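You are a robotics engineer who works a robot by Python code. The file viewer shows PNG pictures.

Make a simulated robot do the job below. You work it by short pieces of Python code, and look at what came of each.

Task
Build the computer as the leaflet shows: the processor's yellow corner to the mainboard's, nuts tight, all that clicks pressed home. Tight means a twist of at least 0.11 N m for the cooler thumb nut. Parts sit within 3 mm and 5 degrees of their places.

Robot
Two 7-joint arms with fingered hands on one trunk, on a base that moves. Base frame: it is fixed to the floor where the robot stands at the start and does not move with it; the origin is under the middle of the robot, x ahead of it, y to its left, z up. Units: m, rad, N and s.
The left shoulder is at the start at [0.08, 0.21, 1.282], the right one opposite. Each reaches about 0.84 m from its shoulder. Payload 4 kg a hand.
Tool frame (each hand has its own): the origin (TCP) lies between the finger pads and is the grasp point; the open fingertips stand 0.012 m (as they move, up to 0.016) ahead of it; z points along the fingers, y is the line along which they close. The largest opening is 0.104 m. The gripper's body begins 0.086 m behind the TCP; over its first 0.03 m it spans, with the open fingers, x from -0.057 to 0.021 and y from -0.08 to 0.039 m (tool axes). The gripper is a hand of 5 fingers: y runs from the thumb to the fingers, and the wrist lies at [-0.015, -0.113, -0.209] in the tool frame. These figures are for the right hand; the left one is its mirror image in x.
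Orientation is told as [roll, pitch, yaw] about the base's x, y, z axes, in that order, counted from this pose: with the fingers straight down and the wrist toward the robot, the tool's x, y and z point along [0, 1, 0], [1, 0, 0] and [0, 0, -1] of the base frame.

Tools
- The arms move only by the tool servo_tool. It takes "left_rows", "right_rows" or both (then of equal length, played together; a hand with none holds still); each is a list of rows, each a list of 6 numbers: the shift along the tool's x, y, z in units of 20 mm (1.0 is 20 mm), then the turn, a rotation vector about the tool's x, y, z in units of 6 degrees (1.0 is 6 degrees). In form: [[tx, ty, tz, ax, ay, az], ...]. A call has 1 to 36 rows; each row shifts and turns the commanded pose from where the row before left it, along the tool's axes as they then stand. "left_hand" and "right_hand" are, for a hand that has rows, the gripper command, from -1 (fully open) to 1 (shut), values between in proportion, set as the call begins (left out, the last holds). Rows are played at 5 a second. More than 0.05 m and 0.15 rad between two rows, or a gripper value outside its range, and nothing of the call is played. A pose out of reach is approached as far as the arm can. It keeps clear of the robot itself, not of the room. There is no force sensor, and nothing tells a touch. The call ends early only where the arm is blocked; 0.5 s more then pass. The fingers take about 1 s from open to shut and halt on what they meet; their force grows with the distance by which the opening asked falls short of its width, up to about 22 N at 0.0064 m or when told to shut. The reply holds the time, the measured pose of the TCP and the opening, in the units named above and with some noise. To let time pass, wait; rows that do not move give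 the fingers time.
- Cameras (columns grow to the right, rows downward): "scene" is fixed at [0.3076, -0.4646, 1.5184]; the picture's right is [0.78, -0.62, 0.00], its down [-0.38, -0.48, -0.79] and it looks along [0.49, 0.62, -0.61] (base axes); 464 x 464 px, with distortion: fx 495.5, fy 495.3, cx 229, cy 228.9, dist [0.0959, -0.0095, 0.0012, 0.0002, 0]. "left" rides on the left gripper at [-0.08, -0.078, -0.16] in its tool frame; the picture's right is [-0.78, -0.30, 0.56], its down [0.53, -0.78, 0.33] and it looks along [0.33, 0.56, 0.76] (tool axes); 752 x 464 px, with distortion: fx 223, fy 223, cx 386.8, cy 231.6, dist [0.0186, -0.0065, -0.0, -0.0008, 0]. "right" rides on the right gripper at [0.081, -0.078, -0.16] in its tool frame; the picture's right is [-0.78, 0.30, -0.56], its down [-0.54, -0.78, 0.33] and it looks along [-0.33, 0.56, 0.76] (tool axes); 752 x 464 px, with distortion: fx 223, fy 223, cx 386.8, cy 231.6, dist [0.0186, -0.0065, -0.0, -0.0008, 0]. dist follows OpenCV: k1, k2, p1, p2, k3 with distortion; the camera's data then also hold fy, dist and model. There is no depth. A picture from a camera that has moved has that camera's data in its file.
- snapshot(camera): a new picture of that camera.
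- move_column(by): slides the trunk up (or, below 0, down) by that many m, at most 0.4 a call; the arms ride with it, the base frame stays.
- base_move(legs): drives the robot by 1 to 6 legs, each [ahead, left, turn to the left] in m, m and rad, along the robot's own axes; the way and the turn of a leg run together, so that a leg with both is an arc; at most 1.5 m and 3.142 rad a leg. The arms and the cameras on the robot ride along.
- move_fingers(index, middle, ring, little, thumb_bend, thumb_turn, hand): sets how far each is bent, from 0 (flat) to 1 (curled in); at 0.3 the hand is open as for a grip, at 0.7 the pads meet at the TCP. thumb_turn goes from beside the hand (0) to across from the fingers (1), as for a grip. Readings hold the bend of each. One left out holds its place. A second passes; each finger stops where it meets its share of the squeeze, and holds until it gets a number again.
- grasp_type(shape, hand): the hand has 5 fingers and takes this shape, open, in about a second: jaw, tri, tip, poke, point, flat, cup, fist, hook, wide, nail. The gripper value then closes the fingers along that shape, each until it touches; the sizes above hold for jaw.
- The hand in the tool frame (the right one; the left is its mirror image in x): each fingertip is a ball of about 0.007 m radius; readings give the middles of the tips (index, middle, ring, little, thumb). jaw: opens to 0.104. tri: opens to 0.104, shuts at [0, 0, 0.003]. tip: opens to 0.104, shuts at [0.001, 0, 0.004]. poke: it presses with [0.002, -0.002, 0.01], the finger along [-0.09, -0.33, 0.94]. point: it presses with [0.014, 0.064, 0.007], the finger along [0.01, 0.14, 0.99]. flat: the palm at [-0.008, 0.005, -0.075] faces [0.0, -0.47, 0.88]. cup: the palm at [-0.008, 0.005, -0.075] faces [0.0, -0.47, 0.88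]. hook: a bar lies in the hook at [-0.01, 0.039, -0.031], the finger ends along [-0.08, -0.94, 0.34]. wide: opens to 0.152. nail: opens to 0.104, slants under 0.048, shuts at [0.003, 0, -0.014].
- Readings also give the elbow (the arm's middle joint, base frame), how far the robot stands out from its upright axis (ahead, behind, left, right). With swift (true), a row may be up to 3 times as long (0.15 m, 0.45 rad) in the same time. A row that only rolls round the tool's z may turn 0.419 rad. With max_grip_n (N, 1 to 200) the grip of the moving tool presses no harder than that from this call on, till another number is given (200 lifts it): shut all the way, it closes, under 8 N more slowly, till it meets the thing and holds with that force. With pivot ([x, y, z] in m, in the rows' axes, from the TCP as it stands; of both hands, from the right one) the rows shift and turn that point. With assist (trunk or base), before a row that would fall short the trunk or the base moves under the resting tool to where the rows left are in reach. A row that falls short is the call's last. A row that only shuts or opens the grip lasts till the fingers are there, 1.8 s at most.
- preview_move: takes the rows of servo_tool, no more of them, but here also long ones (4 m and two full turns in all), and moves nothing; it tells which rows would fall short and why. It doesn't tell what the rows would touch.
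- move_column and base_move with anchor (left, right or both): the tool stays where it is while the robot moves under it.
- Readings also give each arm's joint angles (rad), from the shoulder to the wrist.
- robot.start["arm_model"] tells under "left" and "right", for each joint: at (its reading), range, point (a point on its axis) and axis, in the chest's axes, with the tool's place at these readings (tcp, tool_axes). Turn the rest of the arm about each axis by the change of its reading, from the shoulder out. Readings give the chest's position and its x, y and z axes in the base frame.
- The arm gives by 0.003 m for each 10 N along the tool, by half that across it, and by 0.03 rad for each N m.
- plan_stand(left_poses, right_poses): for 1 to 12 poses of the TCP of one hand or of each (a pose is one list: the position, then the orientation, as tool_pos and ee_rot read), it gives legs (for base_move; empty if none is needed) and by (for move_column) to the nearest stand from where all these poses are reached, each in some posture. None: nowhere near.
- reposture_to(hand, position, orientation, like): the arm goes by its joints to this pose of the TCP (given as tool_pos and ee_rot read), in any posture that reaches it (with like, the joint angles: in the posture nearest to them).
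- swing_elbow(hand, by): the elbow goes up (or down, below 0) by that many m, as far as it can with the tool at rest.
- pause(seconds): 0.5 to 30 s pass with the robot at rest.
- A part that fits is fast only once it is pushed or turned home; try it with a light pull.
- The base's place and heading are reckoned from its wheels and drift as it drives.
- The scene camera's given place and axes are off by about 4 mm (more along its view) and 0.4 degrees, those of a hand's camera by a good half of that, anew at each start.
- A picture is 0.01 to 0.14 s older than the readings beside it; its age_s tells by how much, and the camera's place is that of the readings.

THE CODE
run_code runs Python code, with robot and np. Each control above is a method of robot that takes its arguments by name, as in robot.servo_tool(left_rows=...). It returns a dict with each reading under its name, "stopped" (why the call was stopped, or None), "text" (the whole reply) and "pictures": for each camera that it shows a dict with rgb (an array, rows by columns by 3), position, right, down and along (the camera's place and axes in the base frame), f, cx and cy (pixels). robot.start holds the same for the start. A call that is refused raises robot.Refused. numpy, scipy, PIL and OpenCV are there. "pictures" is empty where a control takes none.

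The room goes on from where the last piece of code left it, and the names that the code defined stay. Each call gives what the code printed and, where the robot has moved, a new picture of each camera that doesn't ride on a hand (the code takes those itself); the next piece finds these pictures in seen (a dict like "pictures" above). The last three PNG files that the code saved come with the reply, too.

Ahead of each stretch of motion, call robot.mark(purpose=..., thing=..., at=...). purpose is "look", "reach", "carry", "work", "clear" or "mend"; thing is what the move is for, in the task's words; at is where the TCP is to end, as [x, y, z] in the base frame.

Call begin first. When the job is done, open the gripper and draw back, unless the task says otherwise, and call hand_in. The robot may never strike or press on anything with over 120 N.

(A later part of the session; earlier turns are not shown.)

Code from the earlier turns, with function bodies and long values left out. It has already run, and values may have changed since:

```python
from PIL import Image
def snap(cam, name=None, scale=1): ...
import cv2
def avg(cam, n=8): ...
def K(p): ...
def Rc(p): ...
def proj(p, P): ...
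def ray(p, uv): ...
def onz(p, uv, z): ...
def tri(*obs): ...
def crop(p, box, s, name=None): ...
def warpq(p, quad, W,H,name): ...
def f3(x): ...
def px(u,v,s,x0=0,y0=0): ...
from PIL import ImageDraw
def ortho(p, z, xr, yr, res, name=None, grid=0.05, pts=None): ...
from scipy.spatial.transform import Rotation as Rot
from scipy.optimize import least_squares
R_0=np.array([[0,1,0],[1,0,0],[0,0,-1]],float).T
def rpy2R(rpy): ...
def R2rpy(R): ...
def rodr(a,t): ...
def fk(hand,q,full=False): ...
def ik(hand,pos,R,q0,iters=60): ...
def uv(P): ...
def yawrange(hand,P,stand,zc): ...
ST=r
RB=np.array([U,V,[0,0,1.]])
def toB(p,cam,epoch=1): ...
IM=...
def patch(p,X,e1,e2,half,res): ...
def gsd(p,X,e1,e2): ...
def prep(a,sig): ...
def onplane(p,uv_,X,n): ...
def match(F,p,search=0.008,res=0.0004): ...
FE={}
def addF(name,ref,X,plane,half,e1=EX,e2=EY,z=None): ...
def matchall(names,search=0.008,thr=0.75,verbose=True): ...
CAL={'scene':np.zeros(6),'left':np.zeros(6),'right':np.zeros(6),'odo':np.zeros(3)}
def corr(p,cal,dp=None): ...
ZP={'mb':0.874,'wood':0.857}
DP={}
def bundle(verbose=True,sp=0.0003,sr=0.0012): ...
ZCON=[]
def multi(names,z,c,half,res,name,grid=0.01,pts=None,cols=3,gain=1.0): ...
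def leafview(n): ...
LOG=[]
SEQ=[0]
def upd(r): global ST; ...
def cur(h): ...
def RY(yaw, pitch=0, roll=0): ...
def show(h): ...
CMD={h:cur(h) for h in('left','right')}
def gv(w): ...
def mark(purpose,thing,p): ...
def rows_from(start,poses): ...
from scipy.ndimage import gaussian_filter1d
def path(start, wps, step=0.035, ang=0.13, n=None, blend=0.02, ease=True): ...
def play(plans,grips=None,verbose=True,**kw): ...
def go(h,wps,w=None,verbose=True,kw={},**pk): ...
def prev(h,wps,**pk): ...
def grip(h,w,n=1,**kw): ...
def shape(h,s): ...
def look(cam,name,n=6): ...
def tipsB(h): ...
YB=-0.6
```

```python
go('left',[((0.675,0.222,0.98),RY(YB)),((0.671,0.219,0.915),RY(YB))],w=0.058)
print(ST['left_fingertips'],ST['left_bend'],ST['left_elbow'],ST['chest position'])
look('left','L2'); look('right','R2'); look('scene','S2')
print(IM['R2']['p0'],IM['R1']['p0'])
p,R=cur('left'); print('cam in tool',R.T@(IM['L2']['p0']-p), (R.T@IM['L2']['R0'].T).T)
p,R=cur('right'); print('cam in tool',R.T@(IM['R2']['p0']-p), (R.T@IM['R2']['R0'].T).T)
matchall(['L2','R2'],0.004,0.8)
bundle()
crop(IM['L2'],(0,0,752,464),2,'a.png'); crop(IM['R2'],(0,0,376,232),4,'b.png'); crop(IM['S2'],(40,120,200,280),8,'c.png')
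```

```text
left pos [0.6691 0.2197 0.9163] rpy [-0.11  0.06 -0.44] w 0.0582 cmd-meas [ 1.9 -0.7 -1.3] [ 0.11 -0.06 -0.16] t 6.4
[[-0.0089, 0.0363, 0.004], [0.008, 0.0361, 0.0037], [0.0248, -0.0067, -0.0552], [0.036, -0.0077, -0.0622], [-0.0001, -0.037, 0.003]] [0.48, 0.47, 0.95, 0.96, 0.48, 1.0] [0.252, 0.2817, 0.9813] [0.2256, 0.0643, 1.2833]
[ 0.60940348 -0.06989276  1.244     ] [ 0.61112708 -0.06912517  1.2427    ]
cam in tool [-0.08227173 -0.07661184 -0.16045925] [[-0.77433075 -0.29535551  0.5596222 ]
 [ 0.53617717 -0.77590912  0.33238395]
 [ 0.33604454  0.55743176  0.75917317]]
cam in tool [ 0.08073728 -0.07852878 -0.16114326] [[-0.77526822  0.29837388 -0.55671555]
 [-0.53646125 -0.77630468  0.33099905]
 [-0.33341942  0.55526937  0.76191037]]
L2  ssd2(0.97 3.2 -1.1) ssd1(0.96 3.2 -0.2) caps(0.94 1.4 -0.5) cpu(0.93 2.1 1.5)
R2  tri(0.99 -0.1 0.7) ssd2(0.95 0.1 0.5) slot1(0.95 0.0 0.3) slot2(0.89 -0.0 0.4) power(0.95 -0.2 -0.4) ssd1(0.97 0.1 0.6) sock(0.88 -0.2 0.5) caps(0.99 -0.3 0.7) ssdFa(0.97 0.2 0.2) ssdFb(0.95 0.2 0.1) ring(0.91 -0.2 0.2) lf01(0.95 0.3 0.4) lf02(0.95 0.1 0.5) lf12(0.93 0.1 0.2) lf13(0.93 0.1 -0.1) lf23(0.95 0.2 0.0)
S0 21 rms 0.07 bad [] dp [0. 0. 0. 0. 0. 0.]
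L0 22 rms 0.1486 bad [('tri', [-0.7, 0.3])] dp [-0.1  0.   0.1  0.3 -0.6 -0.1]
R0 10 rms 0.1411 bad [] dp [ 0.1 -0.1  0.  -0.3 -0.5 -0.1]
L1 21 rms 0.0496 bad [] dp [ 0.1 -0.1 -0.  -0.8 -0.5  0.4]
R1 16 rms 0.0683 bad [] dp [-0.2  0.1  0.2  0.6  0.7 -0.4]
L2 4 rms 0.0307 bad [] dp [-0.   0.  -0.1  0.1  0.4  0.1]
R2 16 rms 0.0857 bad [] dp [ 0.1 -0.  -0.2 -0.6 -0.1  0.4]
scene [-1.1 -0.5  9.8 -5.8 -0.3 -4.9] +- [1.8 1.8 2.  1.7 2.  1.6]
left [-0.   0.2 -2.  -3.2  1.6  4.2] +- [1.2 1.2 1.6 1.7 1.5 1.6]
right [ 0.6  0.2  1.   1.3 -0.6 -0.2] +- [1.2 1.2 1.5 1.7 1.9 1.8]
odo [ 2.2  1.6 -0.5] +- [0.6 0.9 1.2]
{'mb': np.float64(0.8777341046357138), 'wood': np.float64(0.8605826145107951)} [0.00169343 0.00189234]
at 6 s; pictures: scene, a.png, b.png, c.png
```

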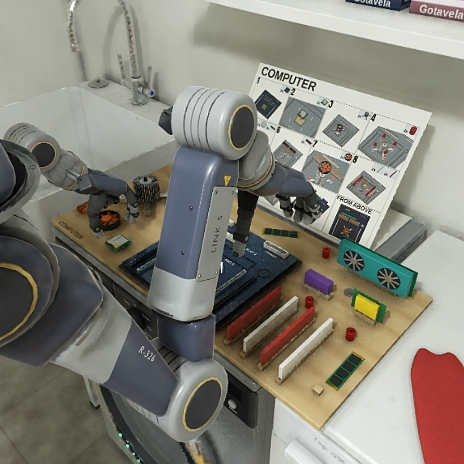

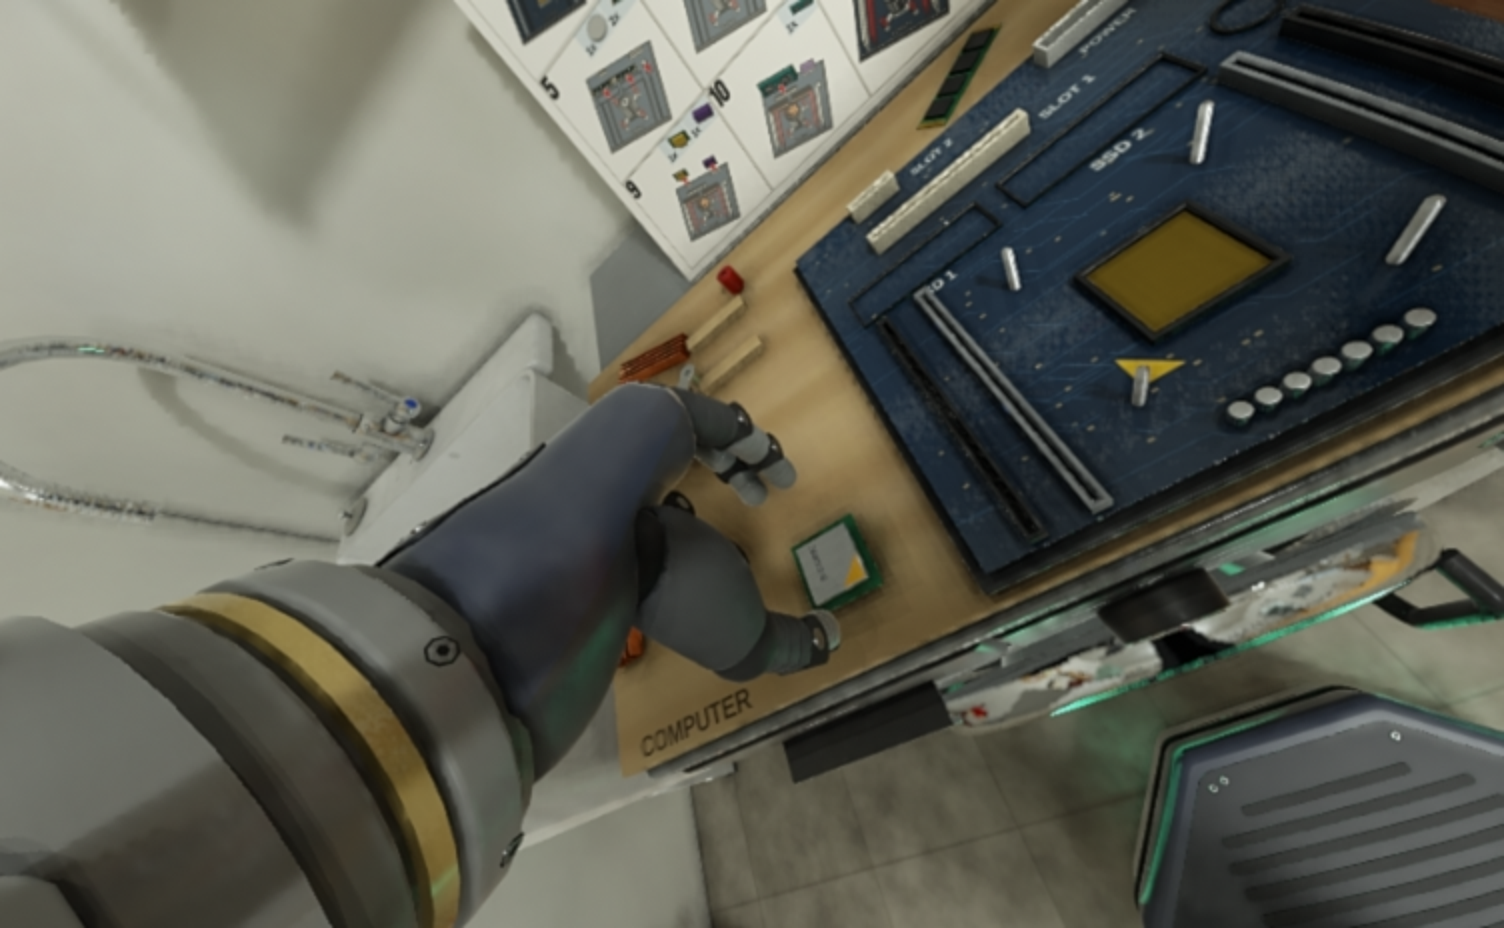

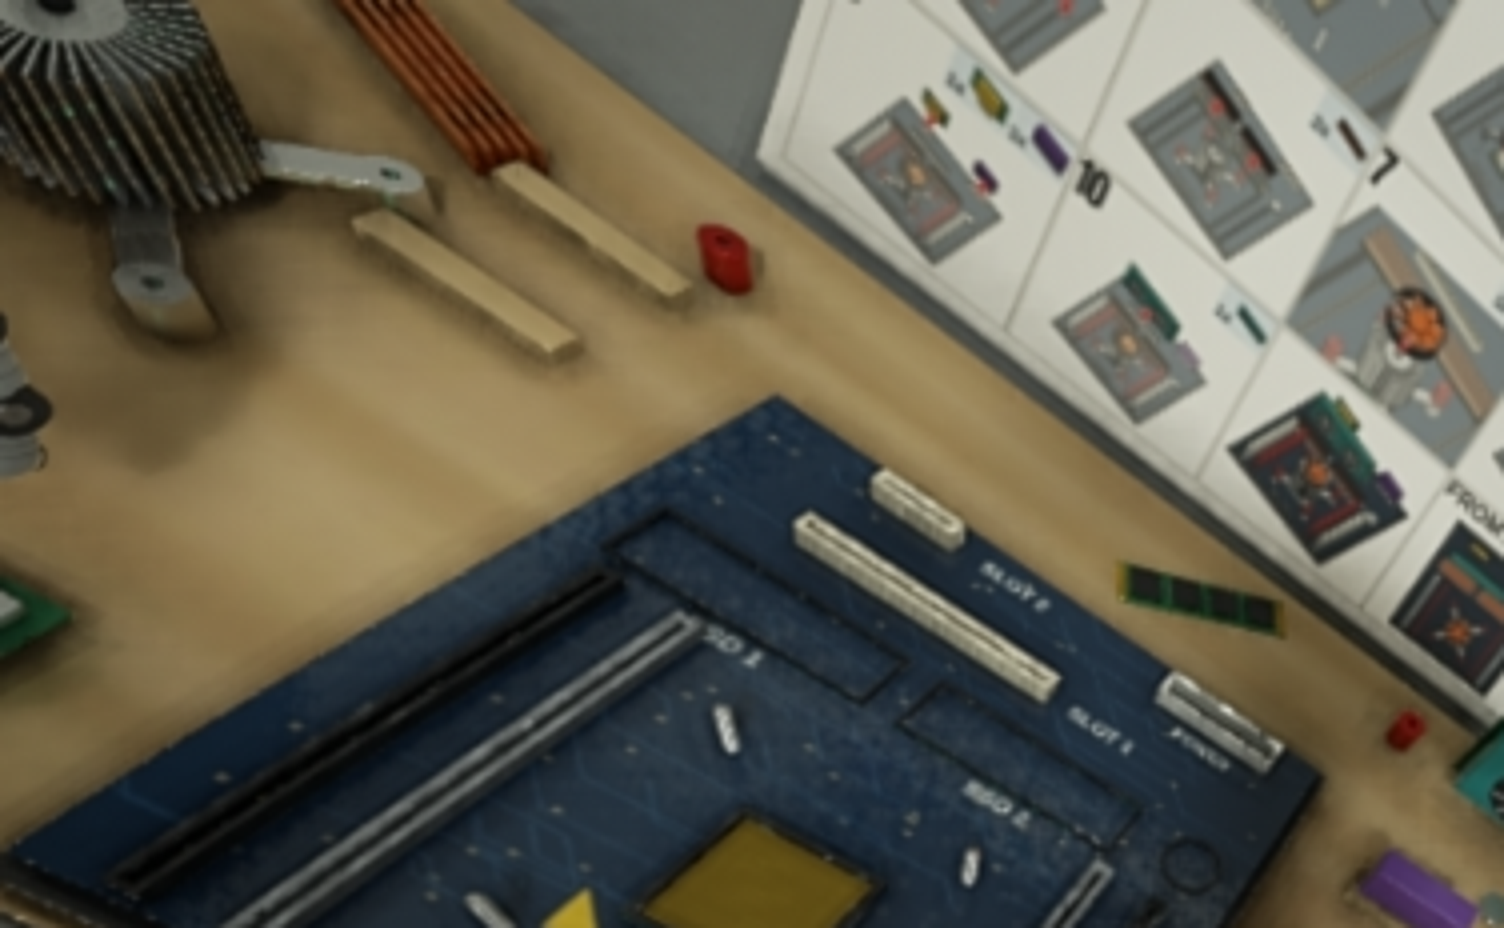

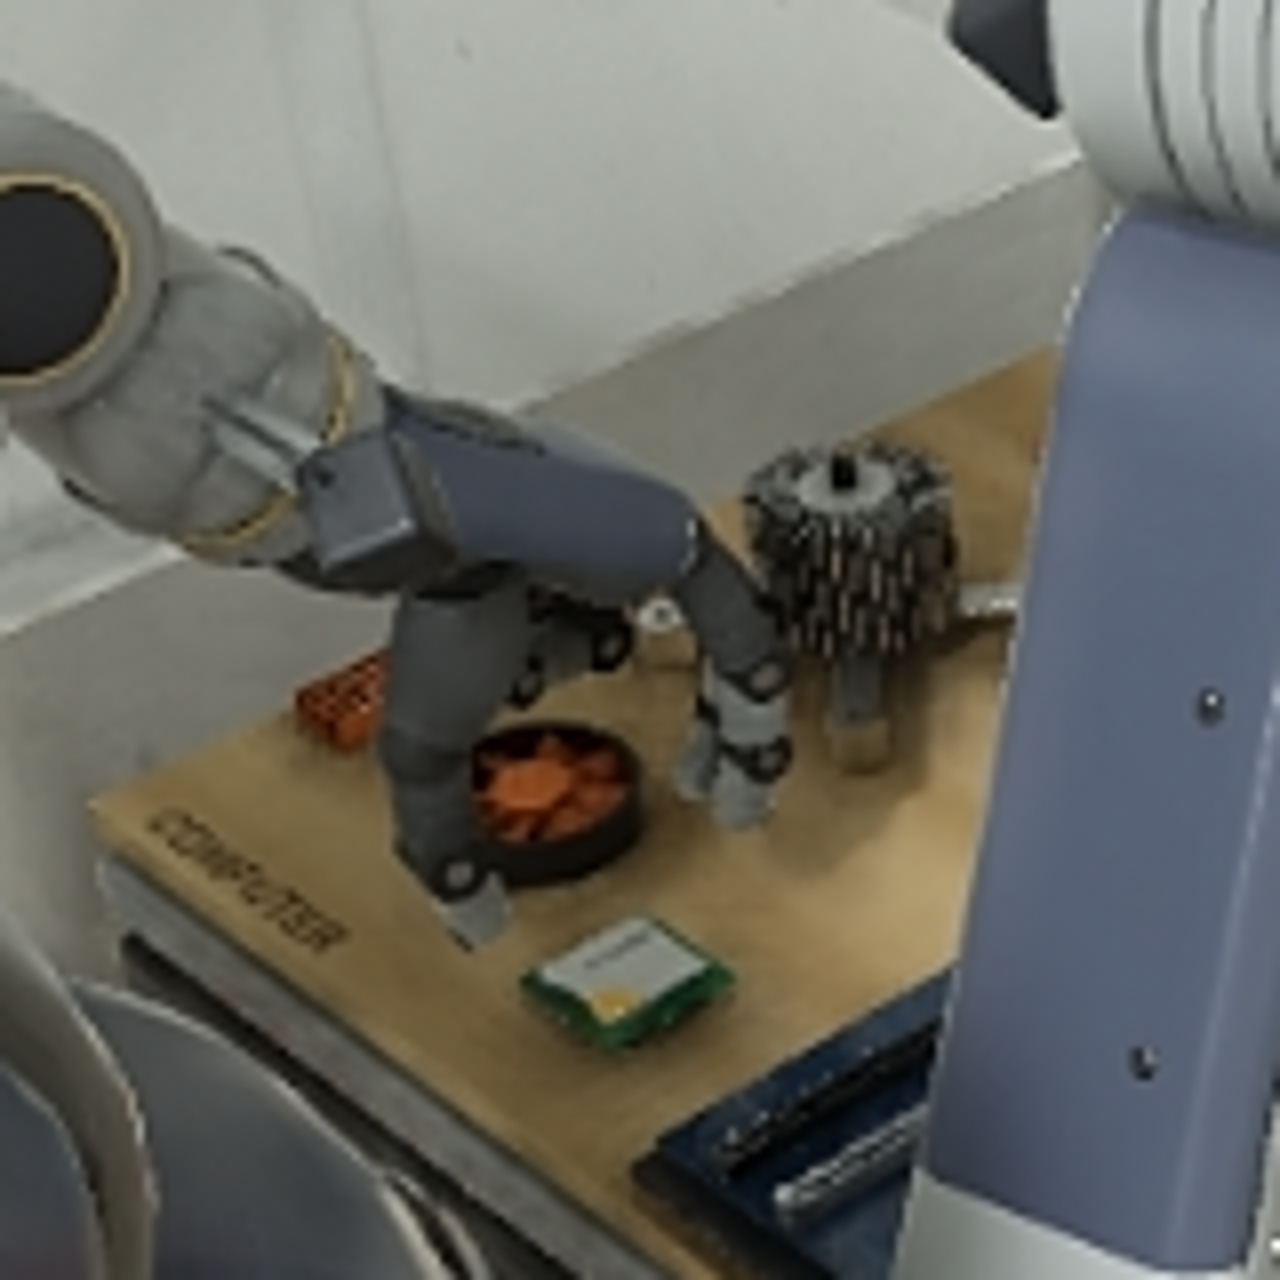

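```python
MS=[]
def addms(h,p0,R0,pos,R):
    t=R.T@(p0-pos); A=R0@R   # rows: cam axes in tool
    if h=='left':
        t=t*[-1,1,1]; A=A*[-1,1,1]; A=A*np.array([[-1],[1],[1]])
    MS.append((t,A))
for h,n,s in (('left','L0',robot.start),('right','R0',robot.start)):
    addms(h,IM[n]['p0'],IM[n]['R0'],RB@np.array(s[h+'_tool_pos']),RB@rpy2R(s[h+'_ee_rot']))
addms('left',IM['L1']['p0'],IM['L1']['R0'],RB@np.array([0.7154, 0.3943, 1.1564]),RB@rpy2R([-0.001, 0.004, 0.139]))
addms('right',IM['R1']['p0'],IM['R1']['R0'],RB@np.array([0.7049, -0.0527, 1.083]),RB@rpy2R([-0.002, 0.004, 0.137]))
for h,n in (('left','L2'),('right','R2')): addms(h,IM[n]['p0'],IM[n]['R0'],*IM[n]['tcp'][h])
for t,A in MS: print(f3(t),f3(A.ravel()))
ortho({**IM['L2'],'rgb':255*(IM['L2']['rgb']/255)**(1/1.4)},ZP['mb'],(0.62,0.89),(-0.1,0.17),0.0002,'a.png',0.02)
```

```text
[ 0.0799 -0.0776 -0.158 ] [-0.7769  0.2942 -0.5567 -0.5339 -0.7765  0.3347 -0.3338  0.5573  0.7603]
[ 0.0813 -0.0805 -0.1588] [-0.7756  0.2961 -0.5575 -0.5354 -0.7764  0.3325 -0.3344  0.5563  0.7607]
[ 0.0803 -0.0774 -0.1594] [-0.7756  0.2971 -0.557  -0.5359 -0.7762  0.3322 -0.3337  0.5561  0.7612]
[ 0.0806 -0.0804 -0.1595] [-0.7751  0.2978 -0.5572 -0.5369 -0.7754  0.3325 -0.3331  0.5569  0.7609]
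[ 0.0823 -0.0766 -0.1605] [-0.7743  0.2954 -0.5596 -0.5362 -0.7759  0.3324 -0.336   0.5574  0.7592]
[ 0.0807 -0.0785 -0.1611] [-0.7753  0.2984 -0.5567 -0.5365 -0.7763  0.331  -0.3334  0.5553  0.7619]
at 6 s; pictures: a.png
```

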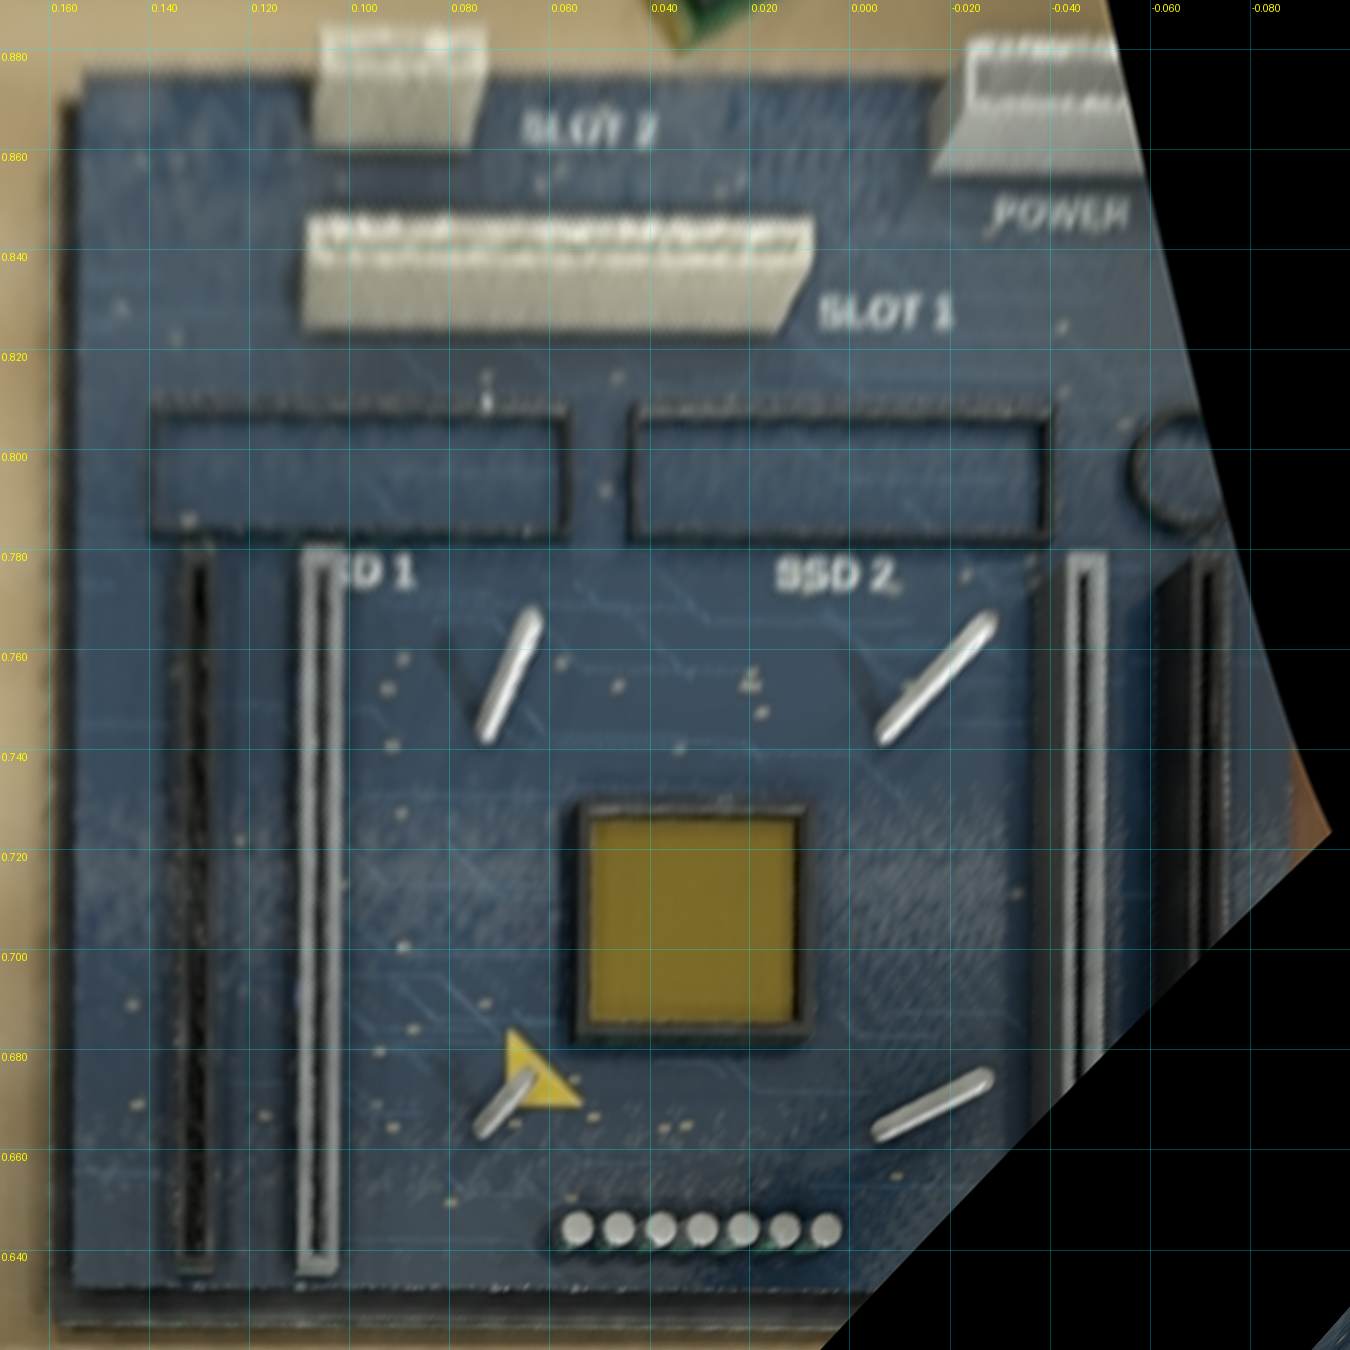

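```python
for i,(a_,b_) in enumerate([(0.751,0.019),(0.6645,0.035),(0.7,0.089),(0.682,0.0905),(0.755,0.0905),(0.7525,0.046),(0.74,0.034),(0.669,0.142),(0.689,0.143),(0.7915,0.049),(0.775,-0.023),(0.824,-0.042),(0.854,0.06),(0.852,0.024),(0.65,0.08),(0.666,0.0945),(0.727,0.0895)]):
    addF('d%d'%i,'L2',(a_,b_,ZP['mb']),'mb',0.0045)
addF('compL2a','L2',(0.633,0.352,ZP['wood']),'wood',0.012); addF('compL2b','L2',(0.633,0.315,ZP['wood']),'wood',0.012)
def rematch(names,search=0.003,thr=0.8,v=False): matchall(names,search,thr,v)
ALL=['S0','L0','R0','L1','R1','L2','R2']
rematch(ALL,0.003,0.8); bundle(False); rematch(ALL,0.002,0.8,True); bundle()
print(f3(FE['cpu']['X']),f3(FE['sock']['X']))
MT=np.array([0.0805,-0.078,-0.160])
def mount(h):
    A=np.mean([m[1] for m in MS],0); u_,s_,vt=np.linalg.svd(A); A=u_@vt
    t=MT.copy()
    if h=='left': t=t*[-1,1,1]; A=A*[-1,1,1]; A=A*np.array([[-1],[1],[1]])
    return t,A
def tcp_of(p):
    t,A=mount(p['cam']); R=p['R0'].T@A
    return p['p0']-R@t,R
def drawpts(n,P,box,s,name,rad=None,lines=None):
    im=crop(IM[n],box,s); d=ImageDraw.Draw(im)
    def T(P): return (proj(IM[n],P)-box[:2]+0.5)*s-0.5
    if P is not None:
      for X,w in zip(P,T(P)):
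        r=3 if rad is None else rad*IM[n]['f']/np.linalg.norm(X-IM[n]['position'])*s
        d.ellipse([w[0]-r,w[1]-r,w[0]+r,w[1]+r],outline=(255,0,255))
    for L in (lines or []): d.line([tuple(w) for w in T(L)],fill=(255,0,255))
    if name: im.save(name)
    return im
p,R=tcp_of(IM['L2']); print(f3(p),np.degrees(R2rpy(R)))
tp=p+IM['L2']['tips']['left']@R.T
drawpts('L2',tp[[0,1,4]],(330,190,460,350),9,'a.png',0.007)
drawpts('S2',tp[[0,1,4]],(80,190,150,260),14,'b.png',0.007)
multi(['L2','L1','R0','S0'],0.8745,(0.67,0.22),0.035,0.0001,'c.png',cols=2)
```

```text
S0  tri(0.90 0.4 0.2) power(0.91 -0.1 -0.1) ssd1(0.88 1.0 0.6) caps(0.90 0.4 0.7) ssdFb(0.85 0.1 -0.2) d0(0.90 -0.2 -0.2) d6(0.89 -0.4 -0.2) d7(0.95 -0.6 0.5) d8(0.95 -0.4 -0.4) d9(0.93 -0.8 -0.6) d10(0.83 1.4 0.3) d11(0.89 -0.1 -0.0) compL2a(0.88 -0.0 -0.1)
L0  ssd2(0.95 0.4 -0.0) slot1(0.91 -0.2 0.4) slot2(0.82 -0.6 -0.0) power(0.93 -0.0 0.2) ssd1(0.96 0.3 -0.1) sock(0.89 0.1 0.1) caps(0.93 -0.2 0.2) ssdFa(0.93 -0.1 0.5) ssdFb(0.92 0.9 -0.9) cpu(0.93 -0.1 0.0) ssdR(0.94 -0.1 -0.0) lf00(0.94 0.3 0.0) lf01(0.95 0.1 0.0) lf02(0.95 0.2 0.2) lf10(0.95 0.1 -0.1) lf11(0.97 -0.0 -0.0) lf12(0.94 -0.1 -0.1) lf13(0.95 -0.0 0.0) lf20(0.96 -0.1 -0.1) lf21(0.96 -0.2 -0.0) lf22(0.94 -0.1 -0.0) d0(0.83 -0.4 -0.1) d1(0.88 0.7 -0.5) d2(0.84 0.4 -0.5) d3(0.85 -0.2 -0.2) d4(0.98 0.1 0.1) d6(0.85 -0.3 0.2) d7(0.96 0.3 -0.2) d8(0.92 -0.1 -0.2) d9(0.95 0.1 -0.8) d10(0.88 1.2 0.0) d11(0.91 -0.6 -0.1) d15(0.89 0.0 0.5) compL2b(0.84 -0.7 -0.8)
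R0  tri(0.97 0.1 -0.1) slot1(0.91 0.0 0.0) slot2(0.81 -0.6 -0.0) power(0.94 -0.3 0.2) sock(0.87 0.3 0.2) caps(0.88 -0.3 0.2) ssdFa(0.90 0.4 0.2) ssdFb(0.91 0.9 -0.8) ssdR(0.92 -0.4 -0.1) d0(0.92 -0.3 -0.3) d1(0.83 0.1 0.1) d2(0.88 -0.2 -0.4) d4(0.88 0.2 -0.1) d5(0.97 0.3 0.2) d6(0.98 -0.0 0.3) d7(0.94 0.0 -0.1) d8(0.86 -0.2 0.1) d9(0.98 -0.1 -0.6) d10(0.93 1.0 0.4) d11(0.90 0.0 0.5) d15(0.86 0.1 0.4) d16(0.82 0.4 0.3)
L1  tri(0.93 0.1 0.0) sock(0.81 -0.1 0.2) caps(0.97 -0.2 0.0) ssdFa(0.93 0.1 0.3) ssdFb(0.95 0.1 -0.1) lf00(0.96 0.1 0.1) lf01(0.96 0.0 0.0) lf02(0.95 0.1 0.1) lf10(0.96 -0.0 0.1) lf11(0.97 -0.0 0.0) lf12(0.94 -0.1 -0.1) lf20(0.97 -0.1 0.0) lf21(0.97 -0.2 -0.0) d0(0.98 0.2 -0.1) d1(0.90 -0.1 -0.0) d2(0.95 -0.0 0.1) d3(0.95 0.0 0.0) d4(0.94 0.2 -0.2) d5(0.98 -0.0 0.1) d6(0.96 0.1 -0.1) d8(0.89 -0.0 0.3) d9(0.94 -0.1 -0.3) d10(0.92 0.3 0.1) d11(0.82 -0.3 -0.5) d12(0.93 -0.3 -0.0) d13(0.85 -0.5 -0.2) d14(0.89 -0.1 0.3) d15(0.82 0.0 0.2) d16(0.87 0.2 0.1)
R1  ssd2(0.95 0.0 0.1) slot1(0.96 0.0 0.1) slot2(0.88 -0.3 -0.1) power(0.97 -0.2 0.2) ssd1(0.98 -0.0 -0.0) lf01(0.97 -0.0 0.0) lf02(0.96 0.1 0.1) lf12(0.95 -0.0 -0.2) lf13(0.94 0.1 -0.1) lf23(0.96 0.1 -0.0) d0(0.96 0.1 0.0) d1(0.88 0.0 -0.0) d2(0.91 -0.0 -0.1) d3(0.92 0.1 -0.0) d4(0.94 0.0 0.1) d5(0.93 0.1 -0.0) d6(0.95 -0.1 0.2) d8(0.89 0.0 0.2) d9(0.96 -0.2 -0.4) d11(0.97 -0.0 0.2) d12(0.91 -0.3 0.2) d13(0.92 -0.3 -0.2) d15(0.84 0.0 -0.1) d16(0.88 0.0 -0.0)
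L2  tri(0.83 0.1 -0.1) ssd2(0.97 0.0 0.2) slot1(0.96 0.1 0.1) slot2(0.83 -0.2 0.0) power(0.95 -0.0 0.1) ssd1(0.97 -0.1 0.0) caps(0.94 -0.1 0.2) ssdFa(0.88 0.0 0.1) ssdFb(0.88 0.1 -0.3) cpu(0.94 0.0 0.0) lf00(0.96 0.2 0.1)
R2  tri(0.99 -0.0 0.0) ssd2(0.95 0.1 0.1) slot1(0.95 0.0 -0.0) slot2(0.88 -0.2 -0.0) power(0.96 -0.2 -0.7) ssd1(0.98 0.1 -0.0) sock(0.89 -0.1 -0.0) caps(0.99 -0.1 0.1) ssdFa(0.98 0.2 0.0) ssdFb(0.97 -0.0 -0.1) ring(0.92 -0.0 -0.0) lf01(0.97 0.0 0.1) lf02(0.96 0.1 0.2) lf12(0.95 -0.0 -0.1) lf13(0.94 0.1 -0.1) lf23(0.96 0.1 0.0) d0(0.97 0.1 -0.0) d1(0.88 0.1 -0.1) d2(0.92 -0.1 -0.0) d3(0.96 0.1 0.0) d4(0.95 0.0 -0.0) d5(0.89 0.2 -0.0) d6(0.94 -0.1 0.3) d8(0.87 -0.1 0.1) d9(0.94 -0.2 -0.5) d11(0.96 -0.2 -0.0) d12(0.92 -0.1 0.1) d13(0.94 -0.2 -0.4) d14(0.89 -0.0 0.1) d15(0.86 -0.0 0.0) d16(0.90 0.0 0.0)
S0 25 rms 0.1197 bad [] dp [0. 0. 0. 0. 0. 0.]
L0 34 rms 0.1136 bad [] dp [-0.   0.1  0.2  0.6 -0.9 -0.1]
R0 22 rms 0.1291 bad [] dp [ 0.  -0.1  0.1  0.  -0.4 -0.1]
L1 35 rms 0.0881 bad [] dp [ 0.  -0.2 -0.  -0.7 -0.7  0.7]
R1 30 rms 0.0638 bad [] dp [-0.2  0.1  0.2  0.6  0.7 -0.4]
L2 30 rms 0.1002 bad [] dp [-0.   0.1 -0.1 -0.3  0.8 -0.2]
R2 31 rms 0.076 bad [] dp [ 0.1 -0.  -0.3 -0.7 -0.2  0.5]
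scene [-0.9 -0.  10.8 -6.8  0.4 -5.5] +- [1.8 1.7 1.9 1.5 1.9 1.4]
left [-0.4  0.2 -2.2 -2.6  1.5  4.1] +- [1.2 1.2 1.6 1.5 1.3 1.5]
right [ 0.6  0.4  1.2  0.4  0.2 -0.4] +- [1.2 1.2 1.5 1.5 1.6 1.7]
odo [ 2.1  1.3 -0.4] +- [0.6 0.8 1.1]
{'mb': np.float64(0.877939926622684), 'wood': np.float64(0.8610916112851716)} [0.00159946 0.00194263]
[0.6701 0.2172 0.8748] [0.7039 0.0338 0.8797]
[0.6707 0.2183 0.9171] [ 0.01561694 -0.02104538 -0.41038512]
at 6 s; pictures: a.png, b.png, c.png
```

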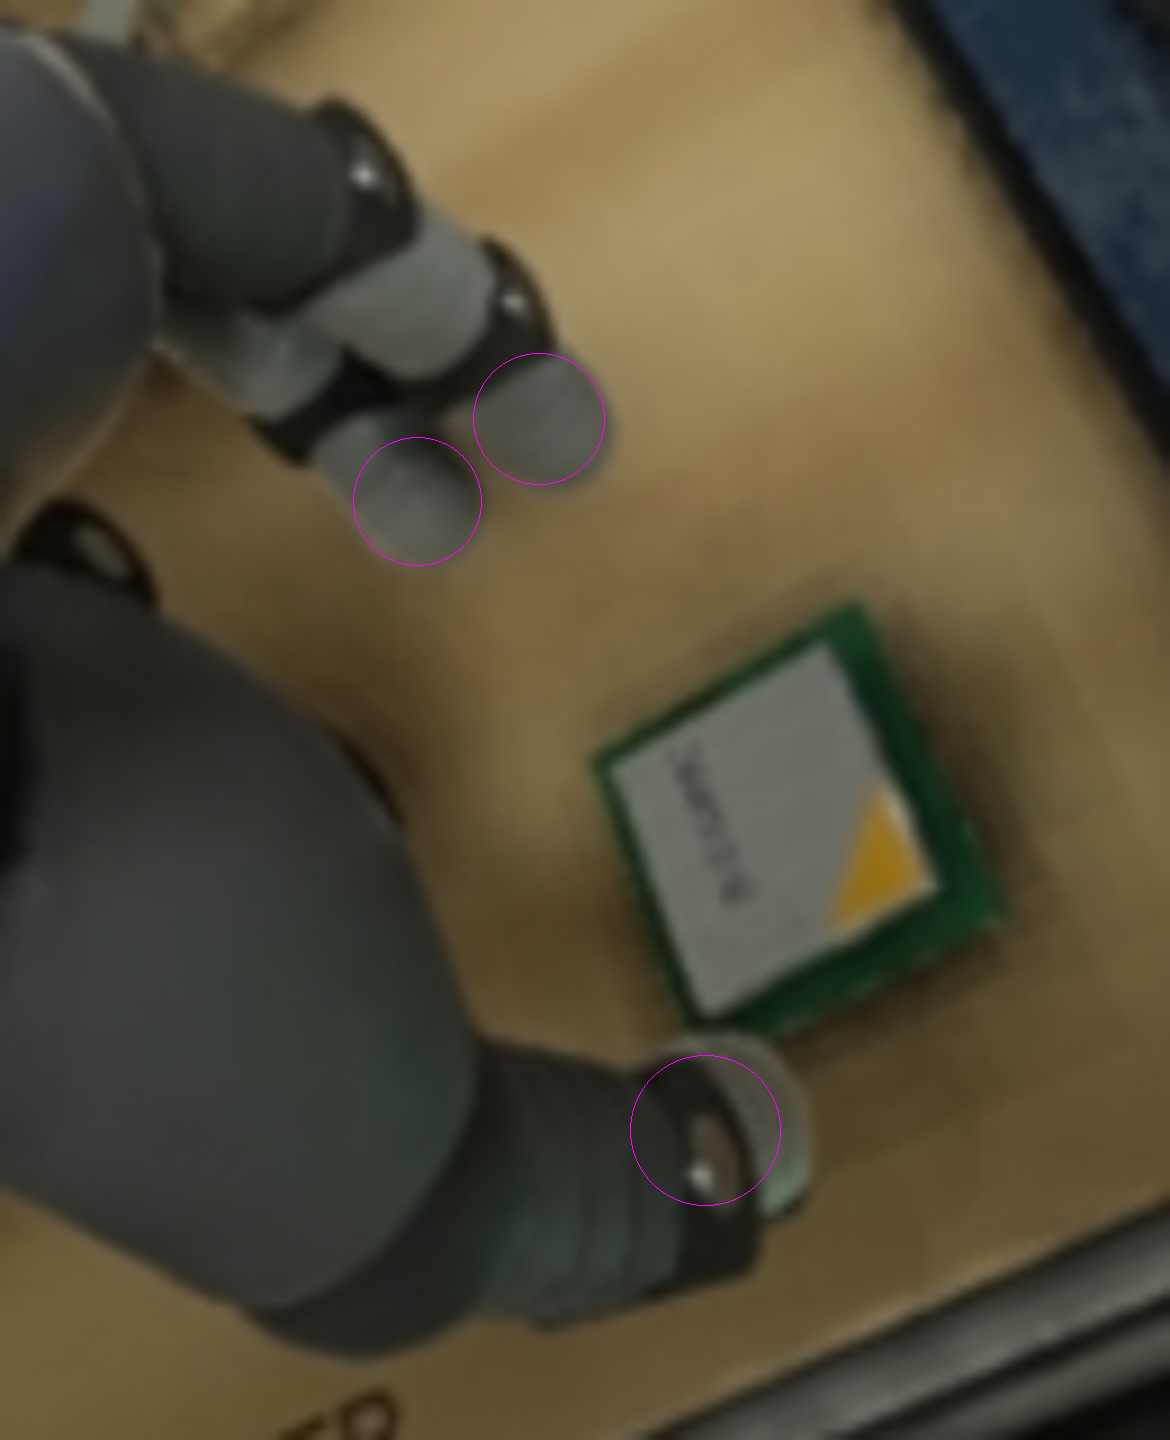

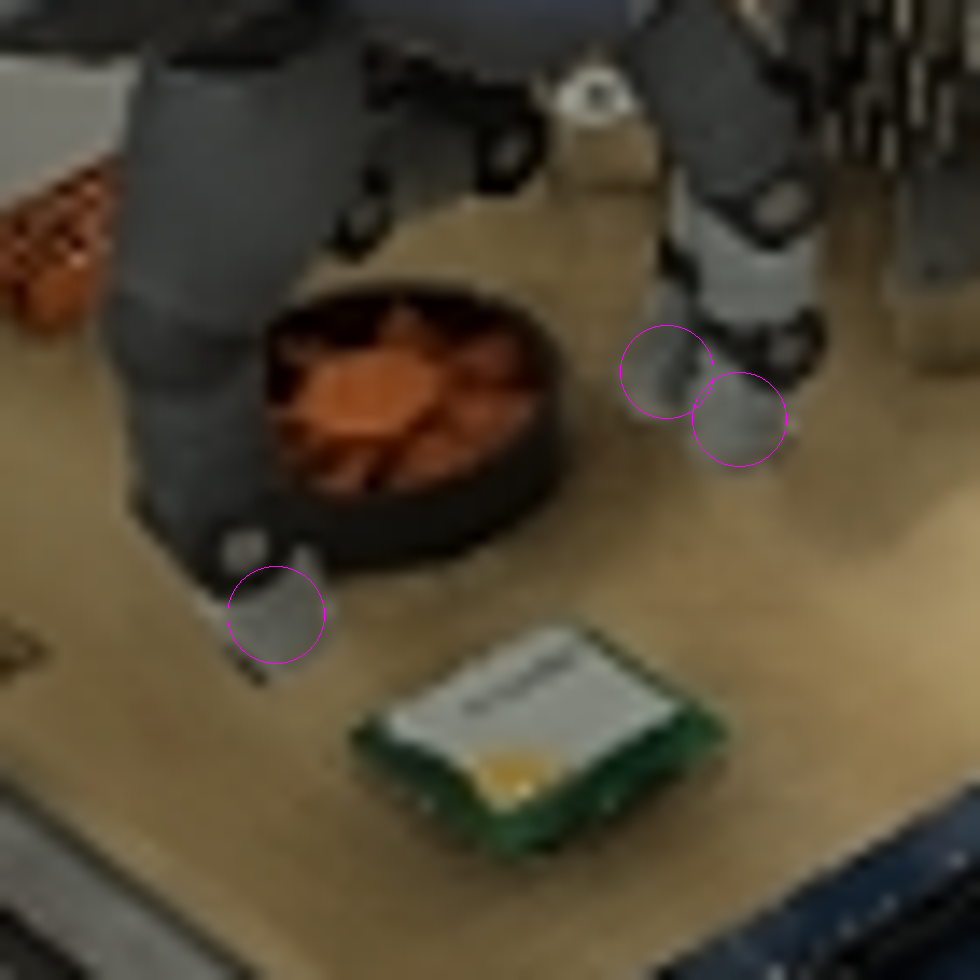

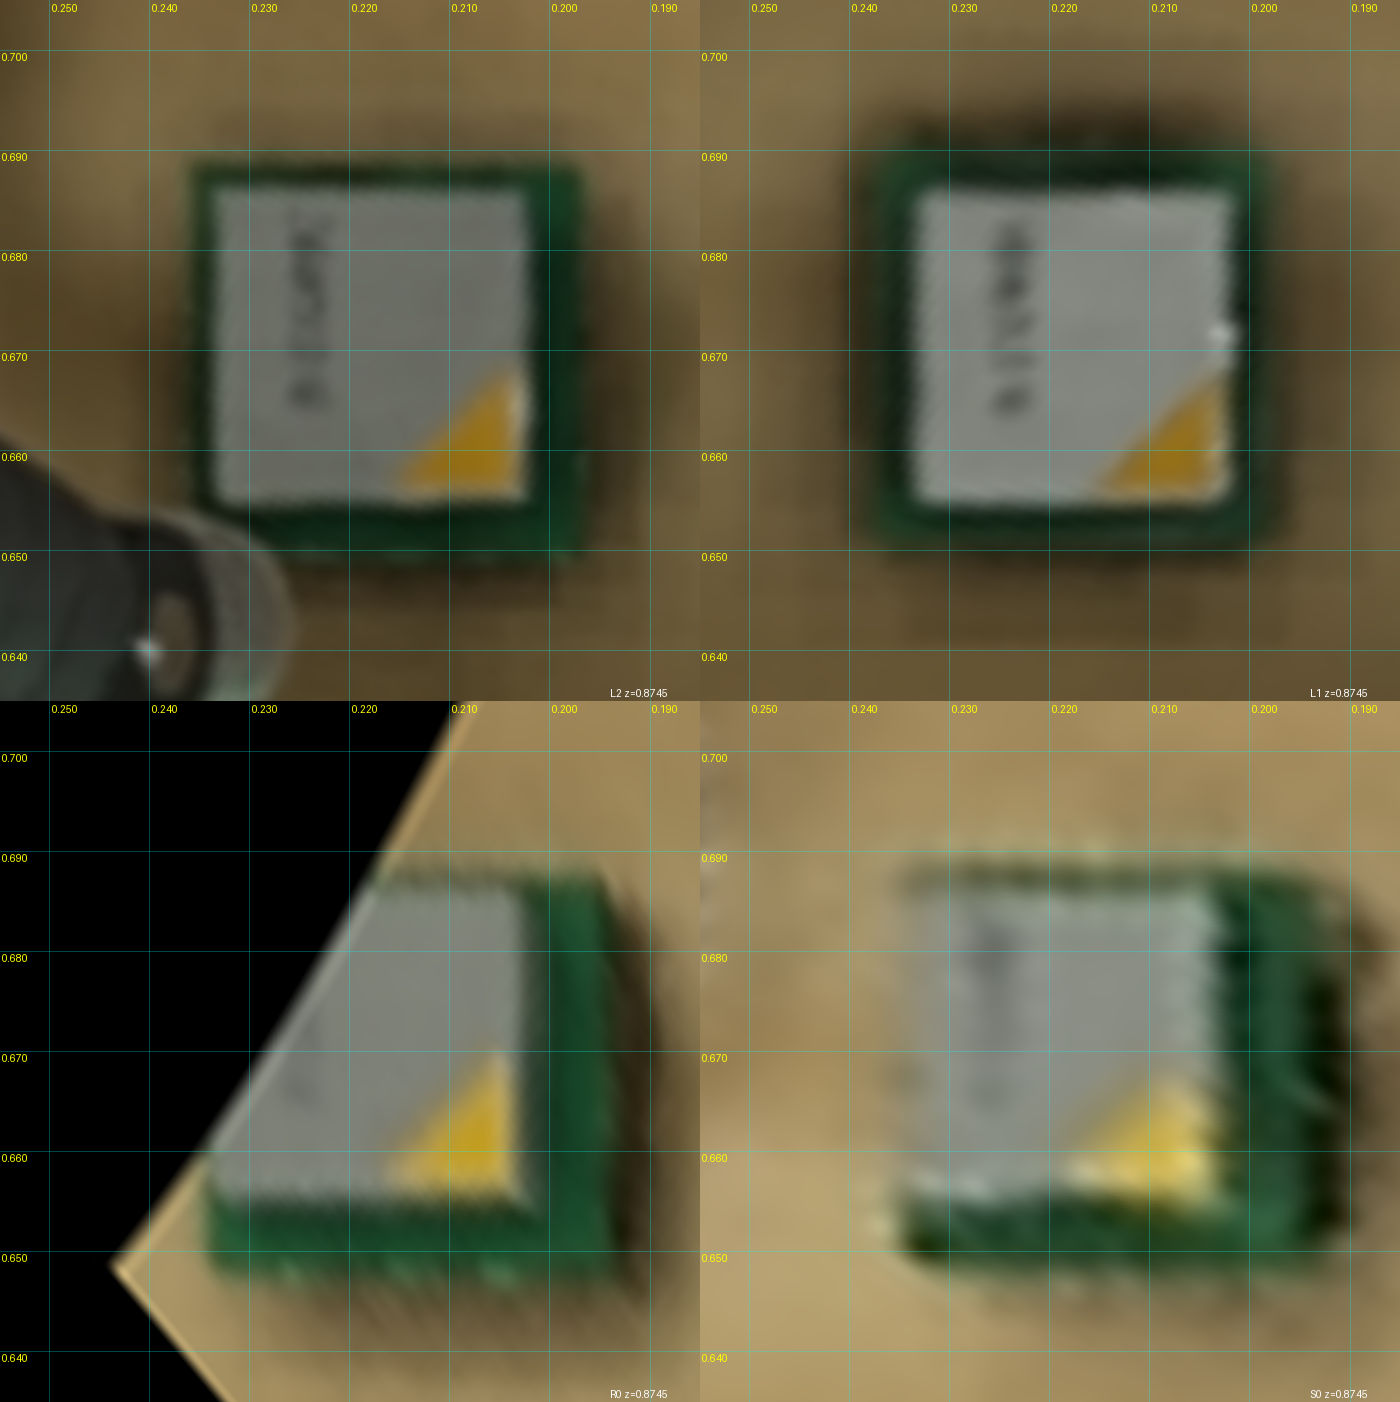

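```python
def true(h):
    p=toB(robot.snapshot(camera=h)['pictures'][h],h); return tcp_of(p),p
_cur=cur
def upd(r):
    global ST
    ST={**ST,**{k:v for k,v in r.items() if k!='pictures'}}
    for h in ('left','right'):
        p=toB(robot.snapshot(camera=h)['pictures'][h],h); addms(h,p['p0'],p['R0'],*_cur(h)); TRUE[h]=tcp_of(p)
    if r.get('stopped'): print('STOPPED:',r['stopped'])
    return r
TRUE={h:true(h)[0] for h in('left','right')}
def cur(h): return TRUE[h]
def sync(h): CMD[h]=cur(h)
sync('left'); sync('right')
go('left',[((0.6705,0.2178,0.879),RY(YB))],w=0.054,step=0.015)
look('left','L3'); look('scene','S3')
print(tipsB('left')[[0,1,4]])
drawpts('L3',tipsB('left')[[0,1,4]],(330,190,460,350),7,'a.png',0.007)
drawpts('S3',tipsB('left')[[0,1,4]],(85,205,155,275),14,'b.png',0.007)
```

```text
left pos [0.6695 0.2201 0.879 ] rpy [-0.07  0.13 -0.37] w 0.0536 cmd-meas [ 1.  -2.3 -0. ] [ 0.07 -0.13 -0.23] t 7.9
[[0.70397042 0.21124414 0.87536485]
 [0.70329041 0.22994866 0.87514454]
 [0.63492749 0.21999016 0.87640903]]
at 8 s; pictures: scene, a.png, b.png
```

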